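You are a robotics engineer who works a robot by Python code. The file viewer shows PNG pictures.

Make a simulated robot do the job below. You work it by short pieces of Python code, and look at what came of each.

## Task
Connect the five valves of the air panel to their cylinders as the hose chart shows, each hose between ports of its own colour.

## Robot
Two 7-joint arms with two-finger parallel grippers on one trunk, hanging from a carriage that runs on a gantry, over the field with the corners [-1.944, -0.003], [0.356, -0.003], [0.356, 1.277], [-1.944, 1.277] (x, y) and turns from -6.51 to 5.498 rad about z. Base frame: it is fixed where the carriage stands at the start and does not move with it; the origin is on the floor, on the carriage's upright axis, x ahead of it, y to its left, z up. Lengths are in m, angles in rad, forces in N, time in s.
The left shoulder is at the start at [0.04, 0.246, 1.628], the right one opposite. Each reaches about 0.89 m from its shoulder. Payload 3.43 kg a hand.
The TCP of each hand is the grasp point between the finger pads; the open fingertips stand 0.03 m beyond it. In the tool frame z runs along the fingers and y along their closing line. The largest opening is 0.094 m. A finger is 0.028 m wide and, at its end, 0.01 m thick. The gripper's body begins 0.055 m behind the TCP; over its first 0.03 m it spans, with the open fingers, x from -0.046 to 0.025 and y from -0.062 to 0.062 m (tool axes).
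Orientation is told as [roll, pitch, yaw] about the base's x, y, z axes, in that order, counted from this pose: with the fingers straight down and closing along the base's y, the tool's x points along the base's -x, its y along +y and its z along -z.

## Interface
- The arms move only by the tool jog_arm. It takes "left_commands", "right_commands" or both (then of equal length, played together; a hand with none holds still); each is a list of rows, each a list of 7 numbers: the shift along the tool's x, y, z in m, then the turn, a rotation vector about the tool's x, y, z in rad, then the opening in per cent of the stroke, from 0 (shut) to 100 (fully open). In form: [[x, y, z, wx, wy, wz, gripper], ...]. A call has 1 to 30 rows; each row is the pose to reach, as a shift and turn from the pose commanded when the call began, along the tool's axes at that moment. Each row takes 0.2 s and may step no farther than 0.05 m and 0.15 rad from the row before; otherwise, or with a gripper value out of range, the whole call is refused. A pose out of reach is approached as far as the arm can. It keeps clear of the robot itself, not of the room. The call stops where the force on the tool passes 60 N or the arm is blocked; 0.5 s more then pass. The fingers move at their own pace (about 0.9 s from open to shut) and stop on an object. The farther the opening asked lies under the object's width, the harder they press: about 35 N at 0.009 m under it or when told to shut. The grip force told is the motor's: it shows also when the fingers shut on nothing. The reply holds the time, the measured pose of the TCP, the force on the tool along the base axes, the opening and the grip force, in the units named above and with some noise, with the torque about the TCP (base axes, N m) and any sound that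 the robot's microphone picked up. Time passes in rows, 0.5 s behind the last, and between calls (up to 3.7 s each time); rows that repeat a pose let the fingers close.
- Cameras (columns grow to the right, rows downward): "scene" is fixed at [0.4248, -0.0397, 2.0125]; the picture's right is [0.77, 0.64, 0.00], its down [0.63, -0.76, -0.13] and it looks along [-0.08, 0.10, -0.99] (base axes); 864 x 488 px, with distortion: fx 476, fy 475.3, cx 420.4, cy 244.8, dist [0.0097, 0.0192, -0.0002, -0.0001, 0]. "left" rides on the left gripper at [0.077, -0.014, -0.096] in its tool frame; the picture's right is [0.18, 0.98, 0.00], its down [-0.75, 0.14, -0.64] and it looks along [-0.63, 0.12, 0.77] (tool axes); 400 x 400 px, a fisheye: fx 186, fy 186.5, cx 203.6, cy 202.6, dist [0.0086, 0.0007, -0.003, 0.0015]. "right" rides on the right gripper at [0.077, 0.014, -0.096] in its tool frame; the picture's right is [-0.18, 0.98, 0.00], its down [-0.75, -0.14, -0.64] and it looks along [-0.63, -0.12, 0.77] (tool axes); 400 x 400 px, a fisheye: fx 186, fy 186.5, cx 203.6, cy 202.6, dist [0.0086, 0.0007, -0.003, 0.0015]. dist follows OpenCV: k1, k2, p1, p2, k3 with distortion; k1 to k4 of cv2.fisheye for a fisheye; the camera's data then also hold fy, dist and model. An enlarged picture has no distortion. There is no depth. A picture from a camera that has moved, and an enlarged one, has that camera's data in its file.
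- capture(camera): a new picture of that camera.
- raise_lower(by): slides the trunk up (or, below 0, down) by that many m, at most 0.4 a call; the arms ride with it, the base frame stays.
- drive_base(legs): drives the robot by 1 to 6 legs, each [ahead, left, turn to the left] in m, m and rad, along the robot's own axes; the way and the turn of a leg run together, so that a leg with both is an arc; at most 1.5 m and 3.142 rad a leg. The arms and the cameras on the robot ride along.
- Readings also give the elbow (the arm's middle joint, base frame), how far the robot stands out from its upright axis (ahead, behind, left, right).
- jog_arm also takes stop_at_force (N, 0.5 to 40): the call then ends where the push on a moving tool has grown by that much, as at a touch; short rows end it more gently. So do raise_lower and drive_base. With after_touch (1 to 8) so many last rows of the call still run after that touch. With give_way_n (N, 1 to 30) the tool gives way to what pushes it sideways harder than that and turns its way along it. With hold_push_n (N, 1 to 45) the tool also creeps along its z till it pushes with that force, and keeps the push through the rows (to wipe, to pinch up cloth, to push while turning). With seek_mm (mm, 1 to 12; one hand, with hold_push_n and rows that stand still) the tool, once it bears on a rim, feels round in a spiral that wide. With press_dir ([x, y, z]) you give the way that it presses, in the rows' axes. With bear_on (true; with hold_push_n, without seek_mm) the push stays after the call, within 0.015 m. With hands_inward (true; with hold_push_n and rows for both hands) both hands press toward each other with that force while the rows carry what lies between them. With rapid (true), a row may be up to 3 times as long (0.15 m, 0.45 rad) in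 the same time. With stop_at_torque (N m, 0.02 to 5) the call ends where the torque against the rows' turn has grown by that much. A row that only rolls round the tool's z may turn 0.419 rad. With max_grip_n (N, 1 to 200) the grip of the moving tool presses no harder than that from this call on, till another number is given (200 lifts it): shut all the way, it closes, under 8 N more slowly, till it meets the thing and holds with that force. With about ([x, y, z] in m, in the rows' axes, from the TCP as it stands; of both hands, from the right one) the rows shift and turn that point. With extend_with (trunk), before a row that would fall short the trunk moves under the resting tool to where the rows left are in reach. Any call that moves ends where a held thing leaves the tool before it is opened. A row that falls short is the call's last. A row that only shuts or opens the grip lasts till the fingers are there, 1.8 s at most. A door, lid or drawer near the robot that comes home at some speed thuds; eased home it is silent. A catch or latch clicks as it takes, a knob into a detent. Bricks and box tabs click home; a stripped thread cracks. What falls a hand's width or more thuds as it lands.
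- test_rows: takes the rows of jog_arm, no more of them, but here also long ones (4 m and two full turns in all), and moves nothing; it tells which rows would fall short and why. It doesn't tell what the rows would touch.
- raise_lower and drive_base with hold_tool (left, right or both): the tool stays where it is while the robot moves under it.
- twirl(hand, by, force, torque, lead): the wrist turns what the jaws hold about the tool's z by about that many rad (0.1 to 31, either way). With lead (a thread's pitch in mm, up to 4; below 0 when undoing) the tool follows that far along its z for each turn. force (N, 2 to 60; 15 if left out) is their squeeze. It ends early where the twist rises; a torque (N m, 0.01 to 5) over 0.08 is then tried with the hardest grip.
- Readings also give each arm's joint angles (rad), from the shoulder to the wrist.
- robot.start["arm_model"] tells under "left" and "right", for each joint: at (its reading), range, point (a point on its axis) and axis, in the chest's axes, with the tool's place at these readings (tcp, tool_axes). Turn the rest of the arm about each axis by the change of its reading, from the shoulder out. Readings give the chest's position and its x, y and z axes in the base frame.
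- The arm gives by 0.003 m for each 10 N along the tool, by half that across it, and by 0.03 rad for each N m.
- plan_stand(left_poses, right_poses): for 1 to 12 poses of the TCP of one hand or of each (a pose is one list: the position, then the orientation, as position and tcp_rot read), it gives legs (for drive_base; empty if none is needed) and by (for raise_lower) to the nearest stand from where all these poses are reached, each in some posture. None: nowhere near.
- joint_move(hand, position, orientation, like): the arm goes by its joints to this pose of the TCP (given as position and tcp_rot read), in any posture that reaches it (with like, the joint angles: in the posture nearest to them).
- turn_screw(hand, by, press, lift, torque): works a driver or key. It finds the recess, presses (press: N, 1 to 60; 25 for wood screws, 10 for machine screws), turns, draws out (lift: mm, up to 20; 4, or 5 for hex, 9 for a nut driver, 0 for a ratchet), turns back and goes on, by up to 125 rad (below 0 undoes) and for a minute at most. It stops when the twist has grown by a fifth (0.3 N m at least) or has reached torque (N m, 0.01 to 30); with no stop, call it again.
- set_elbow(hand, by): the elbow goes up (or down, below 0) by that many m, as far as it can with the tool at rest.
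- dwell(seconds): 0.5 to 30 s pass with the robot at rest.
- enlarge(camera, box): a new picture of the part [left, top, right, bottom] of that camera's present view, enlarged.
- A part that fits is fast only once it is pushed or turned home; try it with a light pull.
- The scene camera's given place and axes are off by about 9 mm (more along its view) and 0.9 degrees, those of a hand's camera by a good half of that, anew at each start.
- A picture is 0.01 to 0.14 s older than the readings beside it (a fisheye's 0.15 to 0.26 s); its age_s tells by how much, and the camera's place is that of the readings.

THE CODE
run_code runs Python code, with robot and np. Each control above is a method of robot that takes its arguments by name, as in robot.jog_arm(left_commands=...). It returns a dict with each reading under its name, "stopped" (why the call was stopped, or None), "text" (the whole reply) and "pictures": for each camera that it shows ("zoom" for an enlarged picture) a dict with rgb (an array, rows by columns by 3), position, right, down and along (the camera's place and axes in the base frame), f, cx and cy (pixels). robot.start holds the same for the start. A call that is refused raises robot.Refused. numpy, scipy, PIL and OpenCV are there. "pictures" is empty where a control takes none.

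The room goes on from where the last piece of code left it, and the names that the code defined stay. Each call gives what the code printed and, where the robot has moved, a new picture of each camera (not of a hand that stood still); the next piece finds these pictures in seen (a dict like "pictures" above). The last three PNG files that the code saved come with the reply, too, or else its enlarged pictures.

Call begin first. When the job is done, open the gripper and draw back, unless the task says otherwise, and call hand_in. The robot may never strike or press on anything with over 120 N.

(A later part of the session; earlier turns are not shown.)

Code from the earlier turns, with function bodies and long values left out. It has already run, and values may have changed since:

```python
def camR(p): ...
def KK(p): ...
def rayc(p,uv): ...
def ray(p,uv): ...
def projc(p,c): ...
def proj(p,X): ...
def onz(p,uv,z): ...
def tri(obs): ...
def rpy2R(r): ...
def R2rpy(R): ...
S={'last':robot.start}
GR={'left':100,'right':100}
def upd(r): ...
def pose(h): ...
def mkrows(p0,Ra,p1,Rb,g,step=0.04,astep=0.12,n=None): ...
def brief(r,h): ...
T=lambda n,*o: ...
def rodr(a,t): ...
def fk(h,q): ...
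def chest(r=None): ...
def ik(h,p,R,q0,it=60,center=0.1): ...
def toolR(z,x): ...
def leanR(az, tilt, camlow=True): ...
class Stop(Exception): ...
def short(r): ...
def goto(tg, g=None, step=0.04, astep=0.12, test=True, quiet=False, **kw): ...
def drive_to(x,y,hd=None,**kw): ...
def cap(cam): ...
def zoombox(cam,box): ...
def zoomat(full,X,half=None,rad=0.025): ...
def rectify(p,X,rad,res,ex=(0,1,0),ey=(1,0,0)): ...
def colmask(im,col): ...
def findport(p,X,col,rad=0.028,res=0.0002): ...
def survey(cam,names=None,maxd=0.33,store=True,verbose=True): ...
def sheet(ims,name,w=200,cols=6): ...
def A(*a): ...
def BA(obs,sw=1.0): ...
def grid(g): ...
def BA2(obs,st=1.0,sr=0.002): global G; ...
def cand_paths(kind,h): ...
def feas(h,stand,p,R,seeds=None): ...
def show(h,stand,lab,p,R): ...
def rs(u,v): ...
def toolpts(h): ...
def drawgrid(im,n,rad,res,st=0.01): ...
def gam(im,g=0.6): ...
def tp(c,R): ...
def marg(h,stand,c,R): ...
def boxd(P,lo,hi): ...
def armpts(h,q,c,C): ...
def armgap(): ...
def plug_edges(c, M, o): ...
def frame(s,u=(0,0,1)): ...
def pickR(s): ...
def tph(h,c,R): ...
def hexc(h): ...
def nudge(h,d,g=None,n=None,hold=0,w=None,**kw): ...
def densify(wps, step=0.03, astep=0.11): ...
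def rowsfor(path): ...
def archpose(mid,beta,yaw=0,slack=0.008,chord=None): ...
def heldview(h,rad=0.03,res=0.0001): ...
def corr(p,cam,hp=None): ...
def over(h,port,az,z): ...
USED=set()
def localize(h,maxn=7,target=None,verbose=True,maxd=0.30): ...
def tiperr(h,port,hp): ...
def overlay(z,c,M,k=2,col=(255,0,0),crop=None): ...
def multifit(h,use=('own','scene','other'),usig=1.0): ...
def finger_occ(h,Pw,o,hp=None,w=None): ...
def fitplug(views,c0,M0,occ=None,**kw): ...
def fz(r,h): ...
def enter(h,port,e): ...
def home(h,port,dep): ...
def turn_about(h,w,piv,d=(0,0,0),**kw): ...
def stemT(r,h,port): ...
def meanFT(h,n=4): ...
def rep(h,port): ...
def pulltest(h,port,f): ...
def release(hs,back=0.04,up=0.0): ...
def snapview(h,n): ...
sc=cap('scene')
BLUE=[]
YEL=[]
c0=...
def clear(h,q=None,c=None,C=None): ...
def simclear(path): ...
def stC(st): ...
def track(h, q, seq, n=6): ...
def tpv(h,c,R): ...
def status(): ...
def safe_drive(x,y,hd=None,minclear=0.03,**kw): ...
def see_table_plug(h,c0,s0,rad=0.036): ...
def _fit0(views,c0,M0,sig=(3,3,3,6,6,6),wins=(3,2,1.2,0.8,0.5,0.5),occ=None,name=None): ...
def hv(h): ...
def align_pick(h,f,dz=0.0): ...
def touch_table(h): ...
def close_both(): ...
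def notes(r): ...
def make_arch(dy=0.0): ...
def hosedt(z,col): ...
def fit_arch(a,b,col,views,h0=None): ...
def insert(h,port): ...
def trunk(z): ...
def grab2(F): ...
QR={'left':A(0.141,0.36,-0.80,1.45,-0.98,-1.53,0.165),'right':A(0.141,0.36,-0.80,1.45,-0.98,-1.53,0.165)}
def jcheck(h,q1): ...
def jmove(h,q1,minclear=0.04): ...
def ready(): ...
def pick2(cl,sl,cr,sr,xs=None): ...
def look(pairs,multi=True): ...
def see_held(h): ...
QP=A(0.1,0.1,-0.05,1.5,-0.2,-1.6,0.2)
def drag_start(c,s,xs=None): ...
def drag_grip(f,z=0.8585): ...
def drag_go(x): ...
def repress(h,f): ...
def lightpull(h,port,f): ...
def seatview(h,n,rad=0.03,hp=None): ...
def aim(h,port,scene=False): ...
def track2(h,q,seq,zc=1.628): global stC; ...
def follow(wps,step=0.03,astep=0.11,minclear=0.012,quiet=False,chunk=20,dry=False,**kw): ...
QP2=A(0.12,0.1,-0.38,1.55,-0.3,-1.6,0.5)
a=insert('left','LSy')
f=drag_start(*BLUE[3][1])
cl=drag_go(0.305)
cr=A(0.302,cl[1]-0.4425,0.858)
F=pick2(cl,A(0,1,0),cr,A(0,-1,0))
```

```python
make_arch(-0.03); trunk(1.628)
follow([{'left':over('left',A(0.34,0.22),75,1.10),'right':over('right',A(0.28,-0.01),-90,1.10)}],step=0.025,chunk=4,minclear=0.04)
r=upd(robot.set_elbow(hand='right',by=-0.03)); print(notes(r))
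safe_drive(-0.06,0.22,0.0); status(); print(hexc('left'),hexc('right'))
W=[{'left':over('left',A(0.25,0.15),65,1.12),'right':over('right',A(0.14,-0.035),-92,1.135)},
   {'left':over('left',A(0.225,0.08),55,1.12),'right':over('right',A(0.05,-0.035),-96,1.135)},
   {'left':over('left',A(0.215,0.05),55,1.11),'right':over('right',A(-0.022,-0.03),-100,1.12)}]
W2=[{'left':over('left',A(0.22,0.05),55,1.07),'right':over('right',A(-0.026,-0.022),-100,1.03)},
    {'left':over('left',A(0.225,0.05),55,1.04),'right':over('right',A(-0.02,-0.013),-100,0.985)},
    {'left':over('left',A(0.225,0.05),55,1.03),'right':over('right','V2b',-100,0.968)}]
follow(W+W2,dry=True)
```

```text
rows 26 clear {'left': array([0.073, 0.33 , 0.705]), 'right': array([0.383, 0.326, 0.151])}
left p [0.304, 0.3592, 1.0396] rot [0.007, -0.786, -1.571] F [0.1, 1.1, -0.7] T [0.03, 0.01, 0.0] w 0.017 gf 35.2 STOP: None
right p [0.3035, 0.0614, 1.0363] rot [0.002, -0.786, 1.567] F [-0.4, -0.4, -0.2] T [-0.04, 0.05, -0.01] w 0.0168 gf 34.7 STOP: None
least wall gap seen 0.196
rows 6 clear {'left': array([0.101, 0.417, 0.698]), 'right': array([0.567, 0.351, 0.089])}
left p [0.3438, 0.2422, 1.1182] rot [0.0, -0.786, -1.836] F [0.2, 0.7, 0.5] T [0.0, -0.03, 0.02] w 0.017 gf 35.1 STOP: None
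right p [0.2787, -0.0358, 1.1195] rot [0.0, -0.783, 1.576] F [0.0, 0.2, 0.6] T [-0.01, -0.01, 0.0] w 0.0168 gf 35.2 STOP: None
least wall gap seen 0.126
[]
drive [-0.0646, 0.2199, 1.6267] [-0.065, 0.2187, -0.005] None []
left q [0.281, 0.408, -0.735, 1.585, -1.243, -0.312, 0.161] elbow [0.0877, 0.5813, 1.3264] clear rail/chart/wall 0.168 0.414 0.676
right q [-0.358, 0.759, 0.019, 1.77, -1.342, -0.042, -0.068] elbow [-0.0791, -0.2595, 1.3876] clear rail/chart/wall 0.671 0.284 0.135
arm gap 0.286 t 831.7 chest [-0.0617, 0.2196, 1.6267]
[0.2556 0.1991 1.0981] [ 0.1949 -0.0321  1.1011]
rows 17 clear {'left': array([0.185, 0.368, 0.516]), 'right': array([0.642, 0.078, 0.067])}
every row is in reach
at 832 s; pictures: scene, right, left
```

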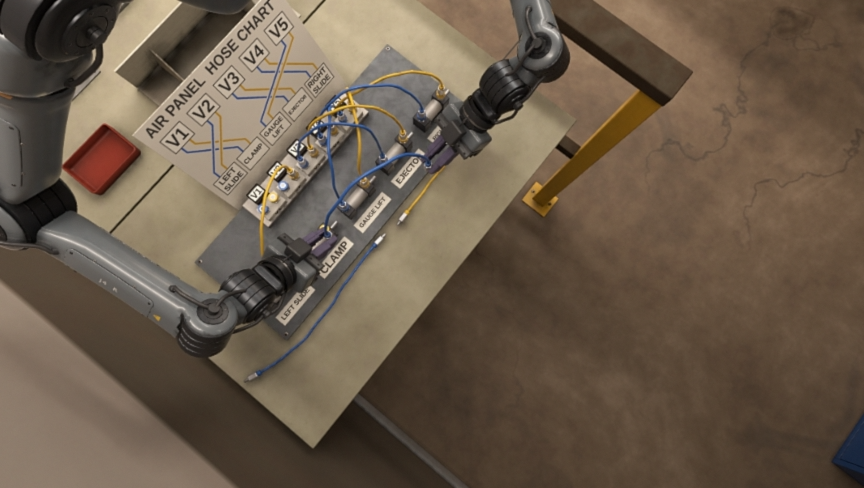

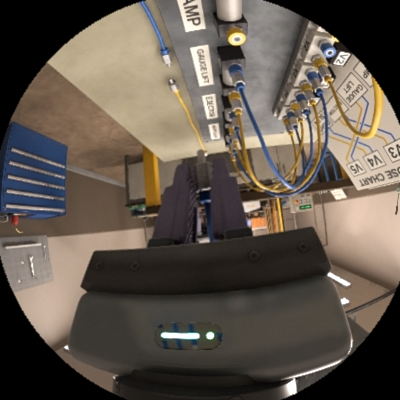

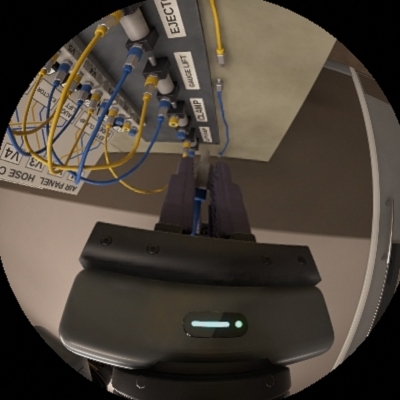

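```python
follow(W,step=0.025,astep=0.08,chunk=4,minclear=0.03); status()
follow(W2,step=0.015,chunk=5,minclear=0.03); upd(robot.dwell(seconds=0.7)); status()
look((('right','V2b'),))
```

```text
rows 11 clear {'left': array([0.185, 0.408, 0.516]), 'right': array([0.67 , 0.162, 0.067])}
left p [0.2289, 0.0691, 1.1299] rot [-0.004, -0.788, -2.181] F [0.8, -1.2, 0.8] T [0.01, 0.04, -0.01] w 0.017 gf 35.1 STOP: None
right p [-0.0284, -0.054, 1.1389] rot [-0.002, -0.787, 1.394] F [0.8, -0.3, -0.6] T [-0.01, -0.03, 0.02] w 0.0168 gf 35.1 STOP: None
least wall gap seen 0.109
left q [0.606, 0.061, -1.141, 1.248, -1.232, -0.223, 0.154] elbow [0.1815, 0.4558, 1.3567] clear rail/chart/wall 0.238 0.412 0.515
right q [-1.166, 0.41, 0.482, 2.079, -1.246, -0.03, -0.387] elbow [-0.2918, -0.1722, 1.48] clear rail/chart/wall 0.671 0.162 0.158
arm gap 0.264 t 835.5 chest [-0.0605, 0.2203, 1.6283]
rows 12 clear {'left': array([0.244, 0.368, 0.516]), 'right': array([0.642, 0.078, 0.158])}
left p [0.236, 0.0712, 1.0485] rot [-0.003, -0.778, -2.181] F [0.2, -0.6, 0.0] T [-0.02, -0.02, -0.01] w 0.017 gf 35.3 STOP: None
right p [-0.0157, -0.0319, 0.9865] rot [-0.001, -0.79, 1.402] F [0.1, 0.2, 0.4] T [0.0, -0.02, 0.02] w 0.0168 gf 35.3 STOP: None
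least wall gap seen 0.165
left q [0.613, -0.038, -1.227, 0.88, -1.101, -0.11, -0.098] elbow [0.1787, 0.4251, 1.3555] clear rail/chart/wall 0.258 0.37 0.517
right q [-0.81, 0.394, 0.169, 1.52, -1.1, -0.077, -0.686] elbow [-0.2291, -0.1587, 1.3905] clear rail/chart/wall 0.643 0.081 0.178
arm gap 0.255 t 840.0 chest [-0.0606, 0.2204, 1.6285]
right loc ['V2b', 'V1b', 'V1y', 'CLy'] corr mm/mrad [-0.6 -0.2  0.6  0.4 -0.8 -1.8] sd [0.12 0.22 0.17] res [0.01 0.03 0.03 0.01]
right held: d(s,u,y) [0.3 0.7 0.1] tilt [0.1 0.1] roll -1.3 q 0.86 w 0.0168
right V2b tip-port mm [ 0.63 -1.19 19.47] along lean/lat 0.96 -0.85 axis [ 0.001  0.004 -1.   ]
right ('own', 'scene') d(s,u,y) [0.22 0.89 0.13] tilt [0.2 0.1] tip u 0.98 q 0.69
at 840 s; pictures: scene, right, left, s.png
```

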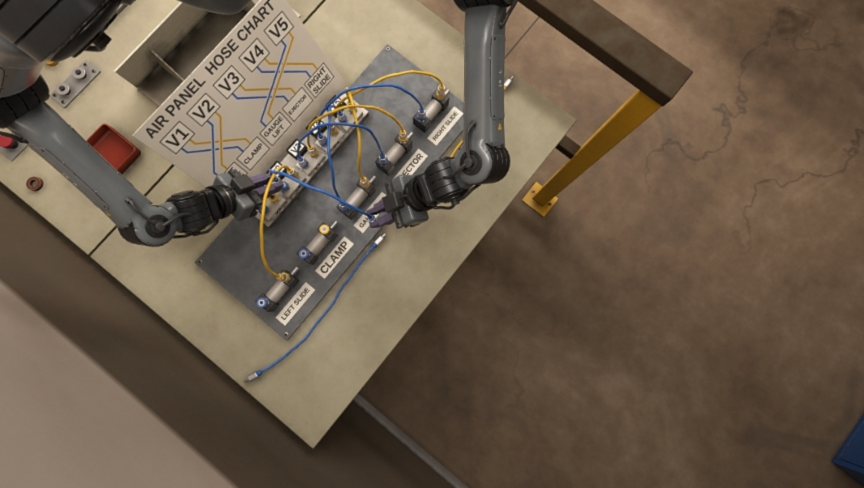

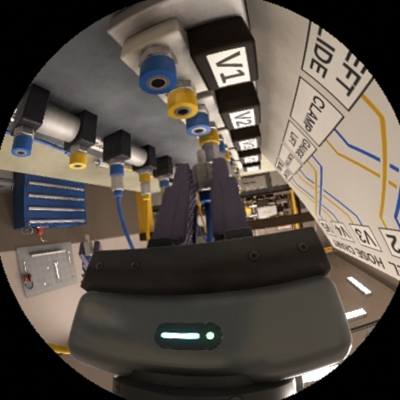

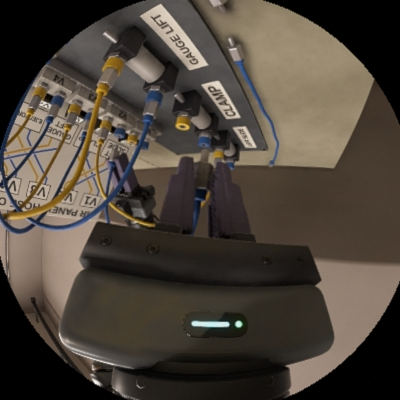

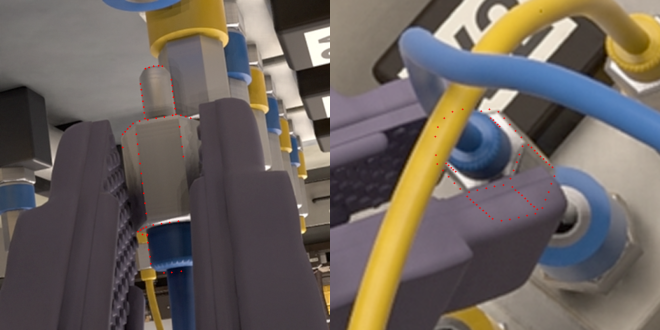

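```python
a=insert('right','V2b'); sheet([a],'s.png',400,1)
release(['right'])
OUT=[{'right':over('right',A(-0.028,-0.055),-100,1.02)},{'right':over('right',A(-0.02,-0.065),-98,1.09)},{'right':over('right',A(0.0,-0.075),-95,1.125)},{'right':over('right',A(0.12,-0.09),-92,1.125)},{'right':over('right',A(0.24,-0.11),-92,1.08)},{'right':tph('right',A(0.37,-0.12,1.05),leanR(-120,10))}]
follow(OUT,dry=True); status()
```

```text
right loc ['V2b', 'V1b', 'V1y', 'CLy'] corr mm/mrad [-0.6 -0.2  0.5  0.5 -0.8 -1.9] sd [0.12 0.22 0.17] res [0.01 0.03 0.03 0.01]
right V2b tip-port mm [ 0.64 -1.17 19.46] along lean/lat 0.94 -0.86 axis [ 0.001  0.004 -1.   ]
right loc ['V2b', 'V1b', 'V1y', 'CLy'] corr mm/mrad [ 0.6 -0.7 -1.8  0.4 -0.6 -1.3] sd [0.13 0.23 0.16] res [0.05 0.02 0.05 0.  ]
right V2b tip-port mm [-0.54  0.62  8.03] along lean/lat -0.56 0.62 axis [ 0.001  0.004 -1.   ]
['stopped in row 10 (right hand): the force on the tool change']
right V2b entry depth mm 5.6 F [-0.3, 0.1, -3.6] False
['heard: snap']
right push F [-1.05 -0.45 14.62] hex z 0.9358 [-0.03  0.02 -0.  ]
right push F [-0.41 -0.07 17.59] hex z 0.9345
right light pull F [ 0.14 -0.23 -4.31] OK
right repress [-1.09 -0.77 15.36] rest [-0.83 -0.27  2.82]
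[0.0267] []
rows 26 clear {'right': array([0.676, 0.083, 0.064])}
every row is in reach
left q [0.613, -0.038, -1.227, 0.878, -1.101, -0.108, -0.099] elbow [0.1811, 0.4228, 1.3569] clear rail/chart/wall 0.257 0.367 0.516
right q [-0.798, 0.428, 0.188, 1.45, -1.121, -0.026, -0.726] elbow [-0.2187, -0.1746, 1.3919] clear rail/chart/wall 0.67 0.072 0.153
arm gap 0.276 t 856.7 chest [-0.0619, 0.2192, 1.6262]
at 857 s; pictures: scene, right, s.png
```

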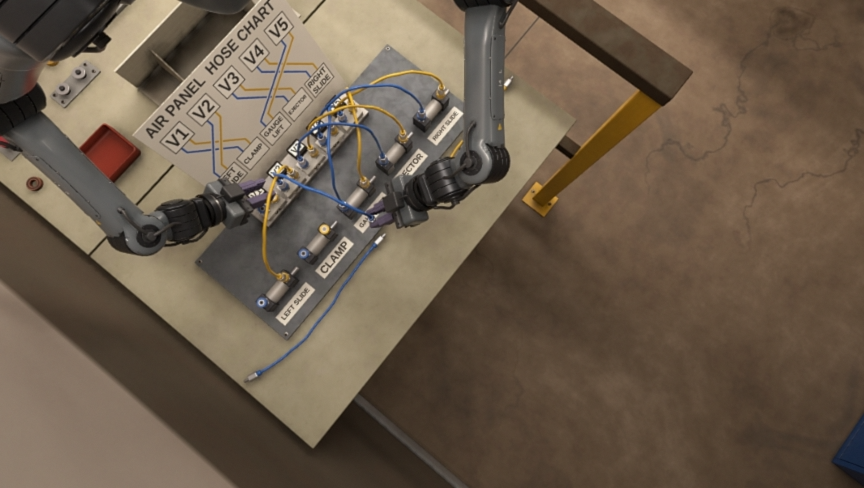

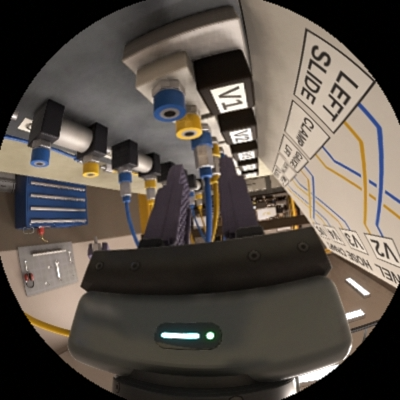

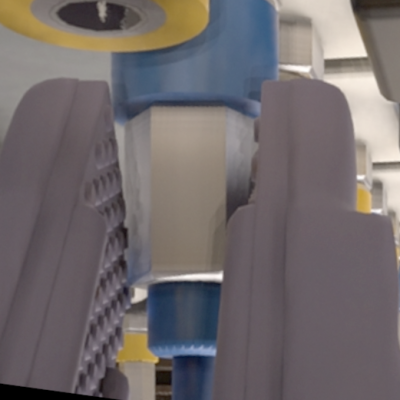

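```python
follow(OUT,step=0.025,chunk=4,minclear=0.03); status()
jmove('right',QP)
r=drive_to(0.11,0.005,hold_tool='left'); upd(robot.dwell(seconds=1)); status(); print(hexc('left'))
WL=[{'left':over('left',A(0.21,-0.04),50,1.06)},{'left':over('left',A(0.19,-0.13),50,1.07)},{'left':over('left',A(0.165,-0.2),45,1.06)},{'left':over('left',A(0.14,-0.24),42,1.02)},{'left':over('left','LSb',42,0.985)}]
follow(WL+[{'left':over('left','LSb',42,0.925)}],dry=True)
```

```text
rows 27 clear {'right': array([0.676, 0.083, 0.063])}
right p [0.3677, -0.1274, 1.0814] rot [0.002, -0.175, 1.047] F [0.1, 1.0, 0.7] T [0.06, -0.03, 0.01] w 0.0267 gf 0.1 STOP: None
least wall gap seen 0.089
left q [0.613, -0.04, -1.229, 0.873, -1.1, -0.106, -0.101] elbow [0.1802, 0.4232, 1.3578] clear rail/chart/wall 0.259 0.368 0.517
right q [0.26, 0.754, -0.442, 1.431, -1.246, -0.613, 0.522] elbow [0.0716, -0.2476, 1.3869] clear rail/chart/wall 0.697 0.382 0.147
arm gap 0.168 t 865.1 chest [-0.0612, 0.2202, 1.6284]
right clear [0.601 0.295 0.147] gap 0.095 tcp min [ 0.3682 -0.1279  1.0807] max [ 0.4579 -0.0522  1.0921] end [ 0.4029 -0.0522  1.0832]
[] None [0.108, 0.101, -0.024, 1.494, -0.349, -1.602, 0.321]
drive [0.1098, 0.0105, 1.6279] [0.1078, 0.0098, 0.001] None []
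left q [0.188, 0.698, -1.173, 1.752, -0.986, -0.211, -0.101] elbow [0.2166, 0.449, 1.3558] clear rail/chart/wall 0.242 0.367 0.521
right q [0.11, 0.101, -0.026, 1.492, -0.349, -1.602, 0.321] elbow [0.2193, -0.2704, 1.296] clear rail/chart/wall 0.81 0.446 0.126
arm gap 0.322 t 874.2 chest [0.1099, 0.0104, 1.6279]
[0.2238 0.0556 1.029 ]
rows 18 clear {'left': array([0.244, 0.238, 0.209])}
left hand would fall short: row 16, 17, 18 (row 16: the arm would meet the robot's body; short by 0.018 m and 0.0 rad; the last pose is in reach with the trunk moved by -0.15 m; with extend_with the robot looks for a place from which the rows are in reach)
at 874 s; pictures: scene, right, left
```

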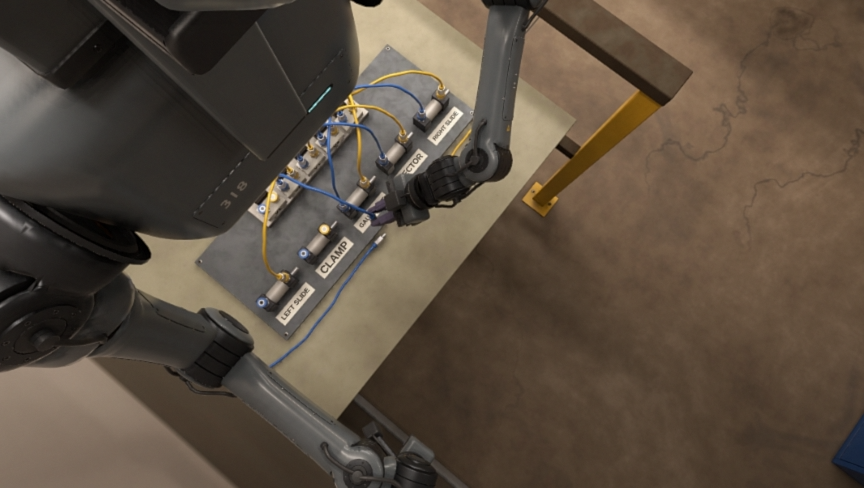

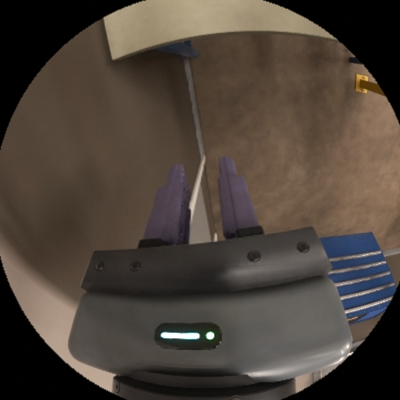

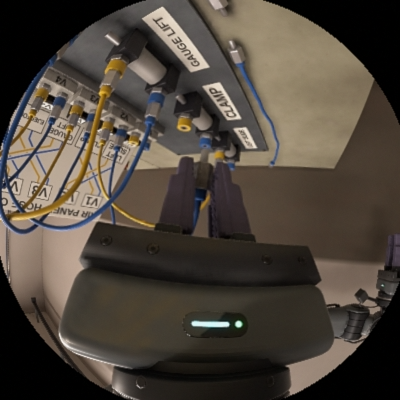

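```python
jmove('right',QP2)
print([clear('right',None,*stC((0.05,0.01,hd))) for hd in(0,-0.2,-0.38)])
assert clear('right',None,*stC((0.05,0.005,-0.38)))[2]>0.05
r=drive_to(0.05,0.01,-0.38,hold_tool='left'); upd(robot.dwell(seconds=1)); status(); print(hexc('left'))
WL=[{'left':over('left',A(0.21,-0.04),45,1.06)},{'left':over('left',A(0.19,-0.13),35,1.07)},{'left':over('left',A(0.17,-0.2),28,1.06)},{'left':over('left',A(0.145,-0.245),25,1.02)},{'left':over('left','LSb',25,0.985)}]
follow(WL+[{'left':over('left','LSb',25,0.925)}],dry=True)
```

```text
right clear [0.682 0.445 0.126] gap 0.248 tcp min [ 0.5606 -0.2622  1.084 ] max [ 0.5754 -0.1339  1.0928] end [ 0.5606 -0.1339  1.0928]
[] None [0.12, 0.099, -0.384, 1.552, -0.276, -1.6, 0.478]
[(0.681, 0.398, 0.137), (0.766, 0.359, 0.121), (0.835, 0.321, 0.116)]
drive [0.0496, 0.009, 1.6281] [0.0484, 0.008, -0.38] None []
left q [-0.017, 0.916, -1.023, 1.84, -0.705, -0.103, -0.024] elbow [0.2839, 0.4538, 1.4001] clear rail/chart/wall 0.279 0.367 0.519
right q [0.119, 0.099, -0.382, 1.552, -0.278, -1.6, 0.476] elbow [0.0502, -0.2792, 1.2936] clear rail/chart/wall 0.836 0.321 0.115
arm gap 0.305 t 881.5 chest [0.0497, 0.009, 1.6281]
[0.2248 0.0557 1.0275]
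rows 18 clear {'left': array([0.276, 0.259, 0.189])}
left hand would fall short: row 18 (row 18: the arm would meet the robot's body; short by 0.01 m and 0.0 rad; the last pose is in reach with the trunk moved by -0.05 m; with extend_with the robot looks for a place from which the rows are in reach)
at 881 s; pictures: scene, right
```

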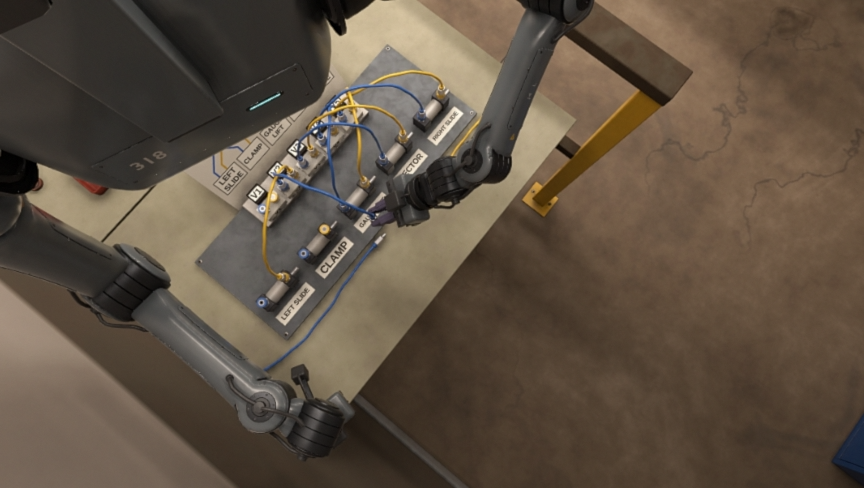

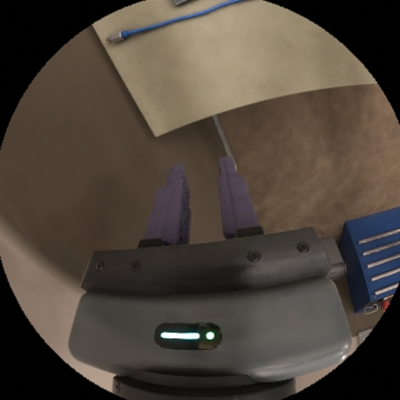

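```python
for w in WL:
    follow([w],step=0.02,chunk=6,quiet=True); print(armgap(),S['last']['left_contact_force'])
r=upd(robot.raise_lower(by=-0.04,hold_tool='left')); print(notes(r),r['stopped']); upd(robot.dwell(seconds=0.7)); status()
follow([{'left':over('left','LSb',25,0.922)}],step=0.01,dry=True)
follow([{'left':over('left','LSb',25,0.968)}],step=0.01); upd(robot.dwell(seconds=0.7))
look((('left','LSb'),))
```

```text
0.199 [-0.5, 0.2, -0.1]
0.112 [0.1, 0.5, 0.2]
0.043 [-0.8, -0.4, -0.5]
0.008 [0.0, -0.1, -0.1]
0.018 [-0.9, 0.9, -1.9]
[] None
left q [0.48, -0.077, -1.332, 1.018, -1.056, -0.227, -0.093] elbow [0.3073, 0.11, 1.2943] clear rail/chart/wall 0.476 0.291 0.19
right q [0.12, 0.101, -0.386, 1.545, -0.267, -1.593, 0.471] elbow [0.0508, -0.2812, 1.2562] clear rail/chart/wall 0.83 0.3 0.115
arm gap 0.015 t 890.3 chest [0.0501, 0.0102, 1.5906]
rows 7 clear {'left': array([0.482, 0.257, 0.189])}
every row is in reach
rows 2 clear {'left': array([0.482, 0.281, 0.189])}
left p [0.1512, -0.235, 0.9885] rot [-0.009, -0.78, -2.703] F [-0.2, -0.2, -0.6] T [0.04, -0.03, 0.0] w 0.017 gf 35.0 STOP: None
least wall gap seen 0.115
left loc ['LSb', 'V1b'] corr mm/mrad [ 0.2  0.5 -1.4  1.8  1.3  1.9] sd [0.59 0.42 0.39] res [0.02 0.01]
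left held: d(s,u,y) [ 0.   0.7 -0.2] tilt [-0.   0.7] roll -0.2 q 0.86 w 0.017
left LSb tip-port mm [-1.07  0.84 19.46] along lean/lat -0.48 -1.38 axis [ 0.007  0.    -1.   ]
left ('own', 'scene') d(s,u,y) [ 0.08  0.51 -0.08] tilt [0.3 0.3] tip u 0.65 q 0.62
at 892 s; pictures: scene, right, left, s.png
```

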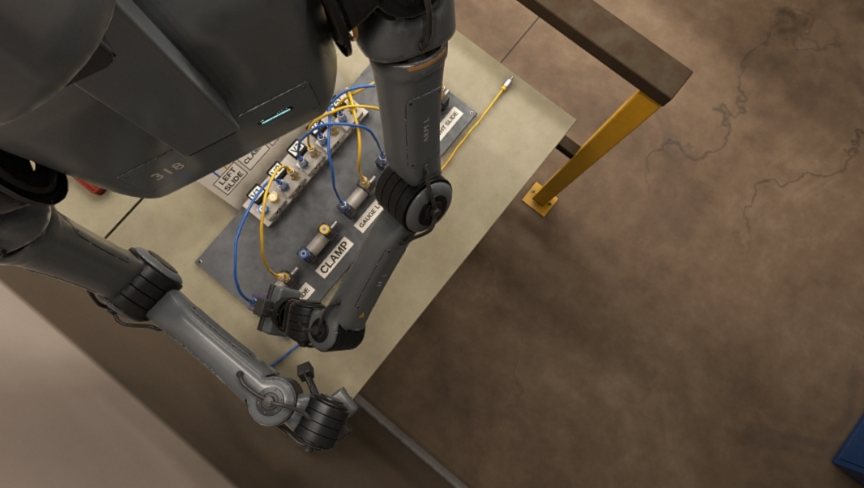

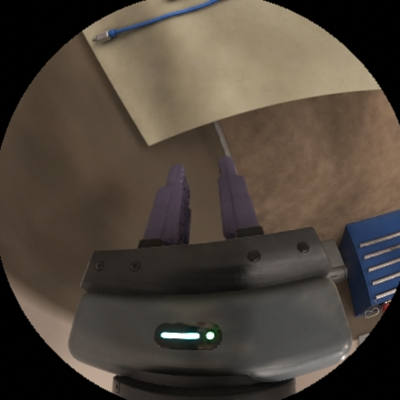

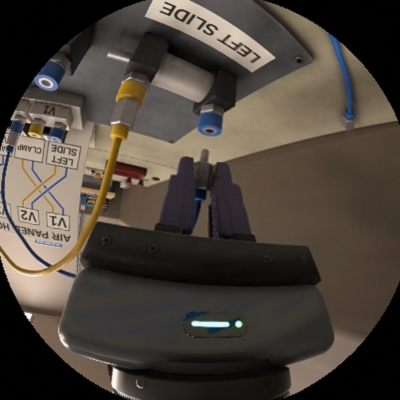

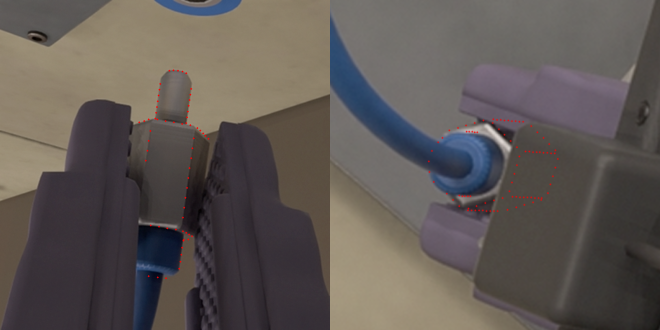

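```python
import inspect
print(status() if callable(status) else status)
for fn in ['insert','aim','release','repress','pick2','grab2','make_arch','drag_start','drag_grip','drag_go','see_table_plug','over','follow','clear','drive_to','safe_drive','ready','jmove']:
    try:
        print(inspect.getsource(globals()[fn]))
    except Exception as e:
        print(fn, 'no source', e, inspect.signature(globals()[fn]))
```

```text
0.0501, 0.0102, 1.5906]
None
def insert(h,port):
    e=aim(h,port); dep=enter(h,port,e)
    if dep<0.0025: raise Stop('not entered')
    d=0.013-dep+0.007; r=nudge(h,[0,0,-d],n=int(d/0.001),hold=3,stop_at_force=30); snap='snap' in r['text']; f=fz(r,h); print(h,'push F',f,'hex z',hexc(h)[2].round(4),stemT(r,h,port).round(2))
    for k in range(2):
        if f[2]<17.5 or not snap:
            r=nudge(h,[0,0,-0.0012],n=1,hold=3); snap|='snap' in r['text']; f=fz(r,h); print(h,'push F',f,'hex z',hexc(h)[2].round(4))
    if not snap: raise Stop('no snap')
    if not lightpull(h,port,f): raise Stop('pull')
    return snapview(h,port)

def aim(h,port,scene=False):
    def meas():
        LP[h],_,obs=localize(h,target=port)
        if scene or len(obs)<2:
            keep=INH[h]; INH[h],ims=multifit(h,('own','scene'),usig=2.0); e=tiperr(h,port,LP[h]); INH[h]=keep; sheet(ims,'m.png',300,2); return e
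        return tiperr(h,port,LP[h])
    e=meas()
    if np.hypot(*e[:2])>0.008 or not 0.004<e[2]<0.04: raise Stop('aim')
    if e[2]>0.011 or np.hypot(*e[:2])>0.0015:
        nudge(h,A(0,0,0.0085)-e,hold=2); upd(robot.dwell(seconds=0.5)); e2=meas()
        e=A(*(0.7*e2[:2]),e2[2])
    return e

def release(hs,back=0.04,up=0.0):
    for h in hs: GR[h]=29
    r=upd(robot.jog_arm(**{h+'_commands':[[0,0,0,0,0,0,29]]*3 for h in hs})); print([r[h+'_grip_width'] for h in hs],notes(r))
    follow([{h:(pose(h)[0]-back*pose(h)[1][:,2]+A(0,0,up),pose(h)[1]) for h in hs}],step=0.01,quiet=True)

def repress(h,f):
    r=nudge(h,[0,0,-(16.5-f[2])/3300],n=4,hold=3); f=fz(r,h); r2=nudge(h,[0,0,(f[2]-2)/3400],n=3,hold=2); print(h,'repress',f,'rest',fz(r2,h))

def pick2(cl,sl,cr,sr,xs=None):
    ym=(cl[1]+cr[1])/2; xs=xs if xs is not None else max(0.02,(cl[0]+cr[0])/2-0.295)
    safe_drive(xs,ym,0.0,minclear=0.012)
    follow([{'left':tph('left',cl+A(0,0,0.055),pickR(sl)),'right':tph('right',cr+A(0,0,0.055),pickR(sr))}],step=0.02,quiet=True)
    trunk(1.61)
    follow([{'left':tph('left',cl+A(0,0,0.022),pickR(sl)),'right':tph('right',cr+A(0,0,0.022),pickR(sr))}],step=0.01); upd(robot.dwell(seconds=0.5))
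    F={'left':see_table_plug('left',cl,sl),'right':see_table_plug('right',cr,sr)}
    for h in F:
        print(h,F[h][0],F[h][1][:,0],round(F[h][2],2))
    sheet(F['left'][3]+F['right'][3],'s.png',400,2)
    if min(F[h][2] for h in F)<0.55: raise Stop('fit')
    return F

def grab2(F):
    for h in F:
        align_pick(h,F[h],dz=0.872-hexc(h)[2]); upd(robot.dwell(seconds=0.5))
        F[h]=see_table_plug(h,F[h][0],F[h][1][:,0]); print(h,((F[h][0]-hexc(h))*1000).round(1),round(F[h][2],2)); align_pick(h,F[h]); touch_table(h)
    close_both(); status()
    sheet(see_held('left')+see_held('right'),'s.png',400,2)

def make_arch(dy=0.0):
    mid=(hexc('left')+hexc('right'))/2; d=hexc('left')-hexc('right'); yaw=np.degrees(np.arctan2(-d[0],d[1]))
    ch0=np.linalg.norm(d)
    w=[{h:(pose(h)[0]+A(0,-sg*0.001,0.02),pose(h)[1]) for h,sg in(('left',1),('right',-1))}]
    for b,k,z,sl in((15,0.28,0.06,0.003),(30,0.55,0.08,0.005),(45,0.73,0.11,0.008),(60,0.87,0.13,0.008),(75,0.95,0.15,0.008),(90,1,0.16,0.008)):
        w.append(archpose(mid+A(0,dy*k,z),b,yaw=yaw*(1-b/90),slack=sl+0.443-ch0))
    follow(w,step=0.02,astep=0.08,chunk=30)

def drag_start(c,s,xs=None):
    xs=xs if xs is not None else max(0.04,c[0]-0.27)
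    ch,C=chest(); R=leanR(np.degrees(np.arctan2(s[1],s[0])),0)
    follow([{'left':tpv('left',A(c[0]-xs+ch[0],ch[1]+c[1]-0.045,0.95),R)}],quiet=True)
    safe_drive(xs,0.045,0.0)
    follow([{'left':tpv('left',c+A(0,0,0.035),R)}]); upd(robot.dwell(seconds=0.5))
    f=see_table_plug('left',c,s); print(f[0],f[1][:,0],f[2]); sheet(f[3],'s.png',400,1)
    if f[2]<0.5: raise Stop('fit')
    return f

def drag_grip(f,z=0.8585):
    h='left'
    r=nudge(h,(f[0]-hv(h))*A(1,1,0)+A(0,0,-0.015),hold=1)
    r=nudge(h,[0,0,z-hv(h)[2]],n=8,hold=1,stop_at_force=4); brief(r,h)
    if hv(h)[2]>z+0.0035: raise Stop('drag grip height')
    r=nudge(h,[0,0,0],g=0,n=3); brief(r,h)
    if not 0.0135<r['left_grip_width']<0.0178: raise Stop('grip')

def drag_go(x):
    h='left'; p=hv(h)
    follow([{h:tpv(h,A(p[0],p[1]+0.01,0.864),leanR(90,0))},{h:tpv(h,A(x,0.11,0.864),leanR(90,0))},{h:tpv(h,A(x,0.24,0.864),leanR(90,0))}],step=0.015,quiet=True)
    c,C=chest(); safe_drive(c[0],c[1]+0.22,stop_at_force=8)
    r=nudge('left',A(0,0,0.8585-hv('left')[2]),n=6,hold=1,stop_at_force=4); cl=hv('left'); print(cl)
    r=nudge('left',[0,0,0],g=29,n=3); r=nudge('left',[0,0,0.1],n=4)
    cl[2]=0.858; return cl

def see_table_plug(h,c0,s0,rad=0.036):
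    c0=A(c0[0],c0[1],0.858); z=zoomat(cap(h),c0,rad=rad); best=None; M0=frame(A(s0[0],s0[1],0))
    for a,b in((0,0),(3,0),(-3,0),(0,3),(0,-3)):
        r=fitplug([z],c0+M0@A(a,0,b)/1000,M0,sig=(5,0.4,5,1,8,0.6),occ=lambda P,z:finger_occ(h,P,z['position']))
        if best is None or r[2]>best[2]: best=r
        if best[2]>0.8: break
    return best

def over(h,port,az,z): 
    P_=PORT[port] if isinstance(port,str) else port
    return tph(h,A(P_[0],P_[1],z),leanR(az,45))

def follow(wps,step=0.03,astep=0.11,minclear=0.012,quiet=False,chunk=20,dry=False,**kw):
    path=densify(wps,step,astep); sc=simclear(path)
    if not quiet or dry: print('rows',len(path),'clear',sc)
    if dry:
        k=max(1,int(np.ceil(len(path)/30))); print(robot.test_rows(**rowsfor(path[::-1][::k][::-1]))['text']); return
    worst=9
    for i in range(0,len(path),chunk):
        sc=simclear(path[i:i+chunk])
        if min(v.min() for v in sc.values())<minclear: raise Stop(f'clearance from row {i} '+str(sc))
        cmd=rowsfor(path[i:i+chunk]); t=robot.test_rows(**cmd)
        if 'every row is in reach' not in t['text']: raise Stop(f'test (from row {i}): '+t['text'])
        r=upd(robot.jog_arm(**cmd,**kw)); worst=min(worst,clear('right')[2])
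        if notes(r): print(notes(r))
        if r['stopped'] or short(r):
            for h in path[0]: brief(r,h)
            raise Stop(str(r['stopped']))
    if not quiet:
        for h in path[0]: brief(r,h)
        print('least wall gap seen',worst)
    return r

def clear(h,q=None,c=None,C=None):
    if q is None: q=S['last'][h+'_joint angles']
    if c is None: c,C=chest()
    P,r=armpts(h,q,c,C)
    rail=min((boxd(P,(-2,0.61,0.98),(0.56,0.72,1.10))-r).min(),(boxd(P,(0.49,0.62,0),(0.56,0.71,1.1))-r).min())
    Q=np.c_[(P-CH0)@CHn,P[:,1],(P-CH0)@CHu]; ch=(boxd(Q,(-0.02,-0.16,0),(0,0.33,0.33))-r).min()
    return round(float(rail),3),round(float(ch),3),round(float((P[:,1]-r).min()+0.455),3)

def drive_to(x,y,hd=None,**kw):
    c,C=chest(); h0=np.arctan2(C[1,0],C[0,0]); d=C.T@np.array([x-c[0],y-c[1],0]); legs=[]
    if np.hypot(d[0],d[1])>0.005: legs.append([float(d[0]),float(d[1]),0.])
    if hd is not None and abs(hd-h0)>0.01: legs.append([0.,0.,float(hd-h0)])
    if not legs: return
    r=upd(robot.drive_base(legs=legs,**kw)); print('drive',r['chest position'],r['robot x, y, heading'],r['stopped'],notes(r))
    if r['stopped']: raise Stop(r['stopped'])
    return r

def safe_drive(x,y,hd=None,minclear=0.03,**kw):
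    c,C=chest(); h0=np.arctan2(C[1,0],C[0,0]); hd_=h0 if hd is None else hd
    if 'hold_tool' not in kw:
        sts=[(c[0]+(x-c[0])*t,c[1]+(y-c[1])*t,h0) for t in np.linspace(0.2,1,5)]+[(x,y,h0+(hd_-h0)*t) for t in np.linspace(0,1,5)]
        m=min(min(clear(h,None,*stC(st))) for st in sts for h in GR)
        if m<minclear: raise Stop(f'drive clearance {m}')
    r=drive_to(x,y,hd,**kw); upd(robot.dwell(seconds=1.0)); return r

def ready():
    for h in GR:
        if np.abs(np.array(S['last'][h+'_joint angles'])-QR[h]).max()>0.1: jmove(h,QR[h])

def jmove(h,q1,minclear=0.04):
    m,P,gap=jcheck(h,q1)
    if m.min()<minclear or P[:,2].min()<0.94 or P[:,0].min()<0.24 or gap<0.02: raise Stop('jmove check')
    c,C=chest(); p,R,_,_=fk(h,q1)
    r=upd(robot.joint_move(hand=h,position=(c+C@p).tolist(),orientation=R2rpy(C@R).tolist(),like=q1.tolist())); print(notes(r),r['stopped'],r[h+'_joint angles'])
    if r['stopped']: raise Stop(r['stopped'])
at 892 s; pictures: none, as the robot has not moved
```

```python
status()
out=insert('left','LSb')
status()
```

```text
left q [0.482, -0.112, -1.349, 0.925, -1.033, -0.199, -0.134] elbow [0.2991, 0.0998, 1.2961] clear rail/chart/wall 0.486 0.281 0.189
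right q [0.12, 0.101, -0.386, 1.545, -0.267, -1.593, 0.471] elbow [0.0508, -0.2812, 1.2562] clear rail/chart/wall 0.83 0.3 0.115
arm gap 0.013 t 891.9 chest [0.0501, 0.0102, 1.5906]
left loc ['LSb', 'V1b'] corr mm/mrad [ 0.2  0.5 -1.4  1.8  1.3  1.9] sd [0.59 0.42 0.39] res [0.02 0.01]
left LSb tip-port mm [-1.07  0.84 19.46] along lean/lat -0.48 -1.38 axis [ 0.007  0.    -1.   ]
left loc ['LSb'] corr mm/mrad [ 0.2 -0.1 -0.2 -0.  -0.1 -0. ] sd [0.95 0.57 0.5 ] res [0.]
left ('own', 'scene') d(s,u,y) [ 0.06  0.52 -0.07] tilt [0.1 0.1] tip u 0.56 q 0.54
left LSb tip-port mm [-0.43  0.83  8.07] along lean/lat 0.02 -0.98 axis [ 0.006  0.008 -1.   ]
['stopped in row 10 (left hand): the force on the tool changed']
left LSb entry depth mm 4.3 F [-0.5, 0.4, -2.4] False
['heard: snap']
left push F [-0.6   5.11 13.91] hex z 0.9357 [-0.07  0.07  0.  ]
left push F [-1.48  3.98 14.69] hex z 0.9351
left push F [-1.11  7.11 17.82] hex z 0.9353
left light pull F [-2.73 -2.19 -4.97] OK
left repress [-0.39  4.59 13.33] rest [-0.39  1.85  4.29]
left q [0.531, -0.192, -1.503, 0.714, -0.939, -0.005, -0.162] elbow [0.2956, 0.0745, 1.3106] clear rail/chart/wall 0.512 0.263 0.188
right q [0.12, 0.101, -0.386, 1.546, -0.267, -1.595, 0.471] elbow [0.0507, -0.2776, 1.2566] clear rail/chart/wall 0.83 0.299 0.115
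arm gap 0.014 t 908.1 chest [0.05, 0.0102, 1.5902]
at 908 s; pictures: scene, left, m.png
```

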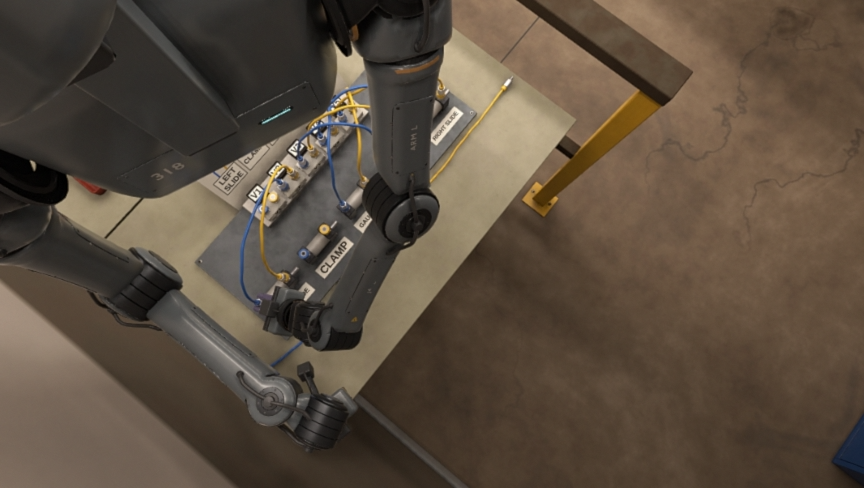

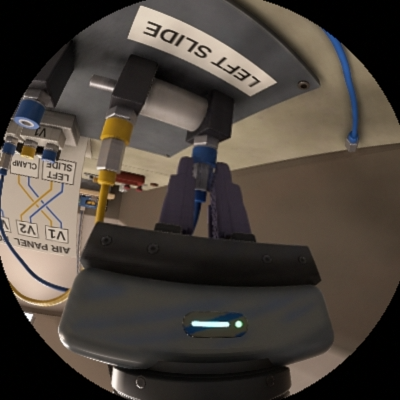

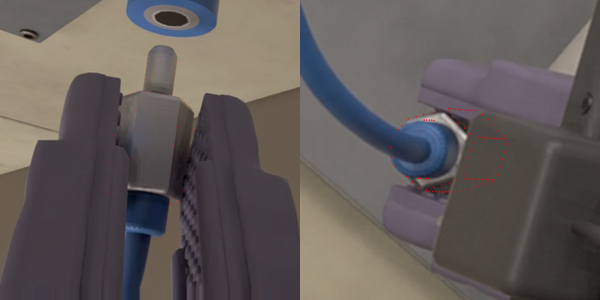

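```python
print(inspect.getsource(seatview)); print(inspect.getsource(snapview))
release(['left'],back=0.03)
status()
USED.add('LSb') if isinstance(USED,set) else None
print(USED)
a=seatview('left','LSb'); b=seatview('left','LSy')
print(type(a))
```

```text
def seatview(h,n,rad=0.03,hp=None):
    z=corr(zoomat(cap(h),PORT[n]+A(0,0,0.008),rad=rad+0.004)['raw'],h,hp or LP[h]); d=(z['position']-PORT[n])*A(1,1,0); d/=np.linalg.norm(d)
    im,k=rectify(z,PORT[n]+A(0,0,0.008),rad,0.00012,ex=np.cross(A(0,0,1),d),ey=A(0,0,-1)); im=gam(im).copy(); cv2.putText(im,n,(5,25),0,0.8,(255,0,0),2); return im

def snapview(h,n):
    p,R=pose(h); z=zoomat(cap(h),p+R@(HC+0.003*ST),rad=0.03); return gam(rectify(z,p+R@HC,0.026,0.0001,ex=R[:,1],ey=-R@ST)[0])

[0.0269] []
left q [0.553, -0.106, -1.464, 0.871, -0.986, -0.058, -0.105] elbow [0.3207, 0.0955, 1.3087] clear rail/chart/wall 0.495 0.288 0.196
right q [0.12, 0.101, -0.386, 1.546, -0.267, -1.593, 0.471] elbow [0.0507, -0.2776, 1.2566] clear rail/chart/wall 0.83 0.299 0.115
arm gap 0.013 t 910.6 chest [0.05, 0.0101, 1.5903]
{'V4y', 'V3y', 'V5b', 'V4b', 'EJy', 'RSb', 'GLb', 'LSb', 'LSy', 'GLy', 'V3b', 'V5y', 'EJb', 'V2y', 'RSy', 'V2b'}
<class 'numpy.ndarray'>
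at 911 s; pictures: scene, left, 1841_zoom.png, 1843_zoom.png
```

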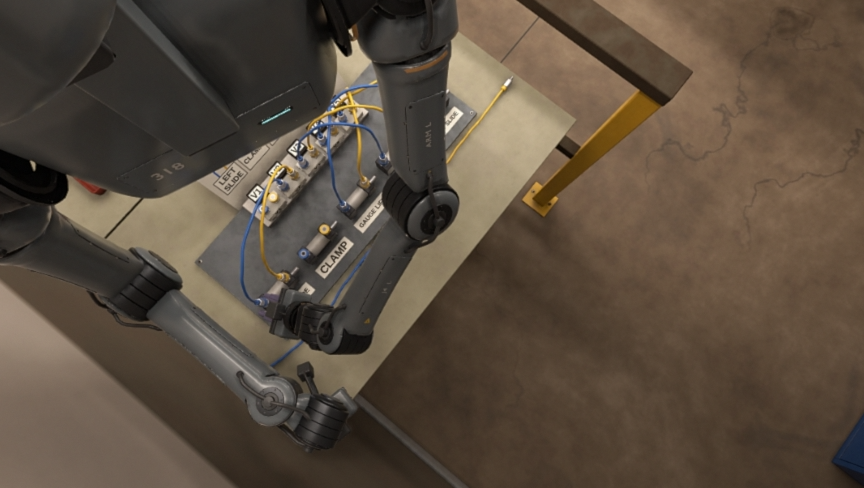

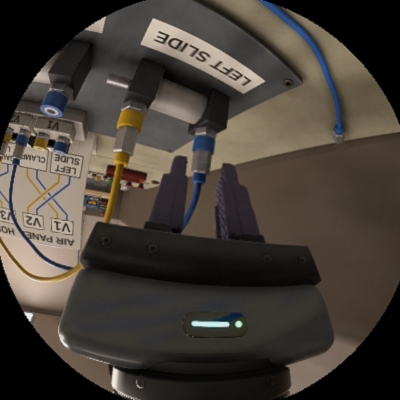

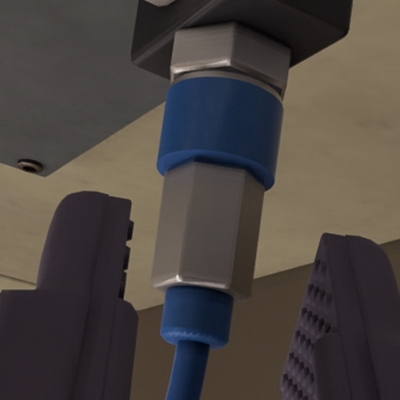

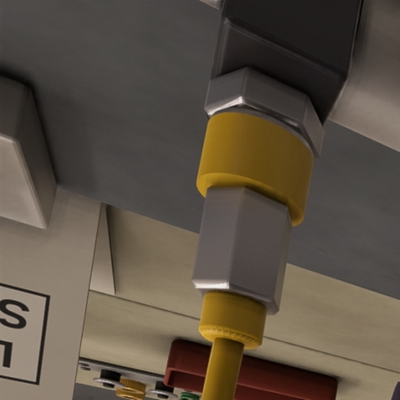

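```python
print('QR',QR); print('QP',QP); print('QP2',QP2)
for w in OUT: print({h:(np.round(v[0],3).tolist()) for h,v in w.items()})
print(pose('left'),pose('right'))
print(YEL,BLUE)
```

```text
QR {'left': array([ 0.141,  0.36 , -0.8  ,  1.45 , -0.98 , -1.53 ,  0.165]), 'right': array([ 0.141,  0.36 , -0.8  ,  1.45 , -0.98 , -1.53 ,  0.165])}
QP [ 0.1   0.1  -0.05  1.5  -0.2  -1.6   0.2 ]
QP2 [ 0.12  0.1  -0.38  1.55 -0.3  -1.6   0.5 ]
{'right': [-0.033, -0.078, 1.04]}
{'right': [-0.024, -0.088, 1.11]}
{'right': [-0.003, -0.099, 1.145]}
{'right': [0.119, -0.114, 1.145]}
{'right': [0.239, -0.134, 1.1]}
{'right': [0.365, -0.127, 1.08]}
(array([ 0.1716, -0.2284,  0.974 ]), array([[ 0.6408,  0.4198, -0.6428],
       [ 0.3013, -0.9076, -0.2923],
       [-0.7061, -0.0064, -0.7081]])) (array([ 0.4165, -0.291 ,  1.0532]), array([[-0.9779,  0.2077,  0.0223],
       [ 0.2023,  0.9684, -0.1461],
       [-0.052 , -0.1384, -0.989 ]]))
[[(array([0.3642, 0.1217, 0.858 ]), array([-0.0032, -1.    , -0.0082])), (array([0.3651, 0.5629, 0.858 ]), array([ 0.0018,  0.9999, -0.0119]))], [(array([0.3263, 0.1218, 0.858 ]), array([-0.0025, -0.9999, -0.0114])), (array([0.3272, 0.563 , 0.858 ]), array([ 0.0025,  1.    , -0.0072]))], [(array([0.2883, 0.1219, 0.858 ]), array([-0.0047, -0.9998, -0.0188])), (array([0.2894, 0.5632, 0.858 ]), array([-0.011,  0.984, -0.178]))], [(array([0.2473, 0.1187, 0.858 ]), array([ 0.0283, -0.9995, -0.0172])), (array([0.2335, 0.5586, 0.858 ]), array([-0.0795,  0.9968,  0.0005]))]] [[(array([ 0.4012, -0.4018,  0.858 ]), array([-0.0021, -1.    , -0.0035])), (array([0.402 , 0.0399, 0.858 ]), array([-0.0072,  0.999 ,  0.0436]))], [(array([ 0.3633, -0.4016,  0.858 ]), array([-0.0052, -1.    ,  0.0029])), (array([0.3641, 0.04  , 0.858 ]), array([-0.0025,  0.9988,  0.0488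]))], [(array([ 0.3253, -0.4015,  0.858 ]), array([-0.0035, -1.    ,  0.0005])), (array([0.3262, 0.0401, 0.858 ]), array([0.0029, 0.9991, 0.0433]))], [(array([ 0.2906, -0.3921,  0.858 ]), array([ 0.008 , -1.    , -0.0015])), (array([0.2874, 0.0496, 0.858 ]), array([-0.0132,  0.9994,  0.0316]))], [(array([ 0.2141, -0.4001,  0.858 ]), array([-0.3643, -0.922 ,  0.1314])), (array([0.2381, 0.0363, 0.858 ]), array([0.0661, 0.9973, 0.0312]))]]
at 911 s; pictures: none, as the robot has not moved
```

```python
def simgap(wps,step=0.03,astep=0.11):
    path=densify(wps,step,astep); c,C=chest(); q={h:np.array(S['last'][h+'_joint angles']) for h in GR}; g=[]
    for d in path:
        for h in d: q[h],e,_=ik(h,C.T@(d[h][0]-c),C.T@d[h][1],q[h],it=12)
        a,ra=armpts('left',q['left'],c,C); b,rb=armpts('right',q['right'],c,C)
        g.append(round(float((np.linalg.norm(a[:,None]-b[None],axis=2)-ra[:,None]-rb[None]).min()),3))
    return g
p,R=pose('left')
w=[{'left':(p+A(0.025,0.015,0.012),R)},{'left':(A(0.235,-0.13,1.0),leanR(30,45))},{'left':(A(0.30,0.0,1.03),leanR(40,35))},{'left':(A(0.34,0.10,1.05),leanR(50,20))}]
print(simgap(w)); follow(w,dry=True)
```

```text
[0.015, 0.018, 0.038, 0.058, 0.077, 0.096, 0.117, 0.137, 0.159, 0.181, 0.205, 0.227, 0.249, 0.271, 0.291]
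rows 15 clear {'left': array([0.296, 0.302, 0.202])}
every row is in reach
at 911 s; pictures: scene
```

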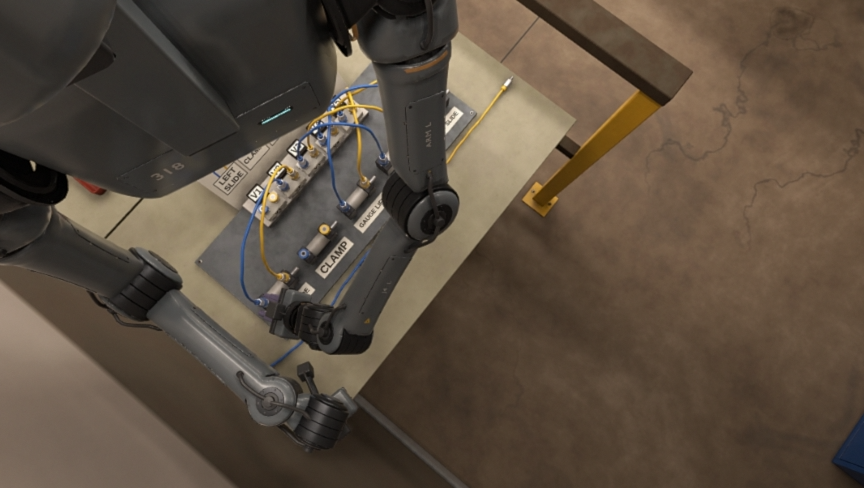

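```python
follow(w); trunk(1.628); status()
for h in GR: print(h,pose(h)[0])
c,C=chest()
for st in [(0.05,0.1,-0.38),(0.05,0.22,-0.38),(0.05,0.22,-0.2),(0.05,0.22,0)]:
    print(st,[clear(h,None,*stC(st)) for h in GR])
```

```text
rows 15 clear {'left': array([0.296, 0.302, 0.202])}
left p [0.3397, 0.1025, 1.0505] rot [0.007, -0.349, -2.271] F [-0.2, -0.9, -0.7] T [-0.02, -0.02, -0.02] w 0.0269 gf 0.0 STOP: None
least wall gap seen 0.115
left q [0.396, 1.002, -1.218, 2.002, -0.946, -0.449, 0.283] elbow [0.3645, 0.4397, 1.4419] clear rail/chart/wall 0.319 0.472 0.523
right q [0.12, 0.101, -0.386, 1.546, -0.264, -1.595, 0.468] elbow [0.0505, -0.28, 1.2919] clear rail/chart/wall 0.835 0.32 0.115
arm gap 0.293 t 915.1 chest [0.0503, 0.0098, 1.626]
left [0.3401 0.1018 1.089 ]
right [ 0.4174 -0.2921  1.0893]
(0.05, 0.1, -0.38) [(0.288, 0.473, 0.613), (0.746, 0.303, 0.205)]
(0.05, 0.22, -0.38) [(0.189, 0.473, 0.733), (0.628, 0.302, 0.325)]
(0.05, 0.22, -0.2) [(0.13, 0.455, 0.787), (0.558, 0.343, 0.33)]
(0.05, 0.22, 0) [(0.076, 0.434, 0.839), (0.473, 0.388, 0.346)]
at 915 s; pictures: scene, right, left
```

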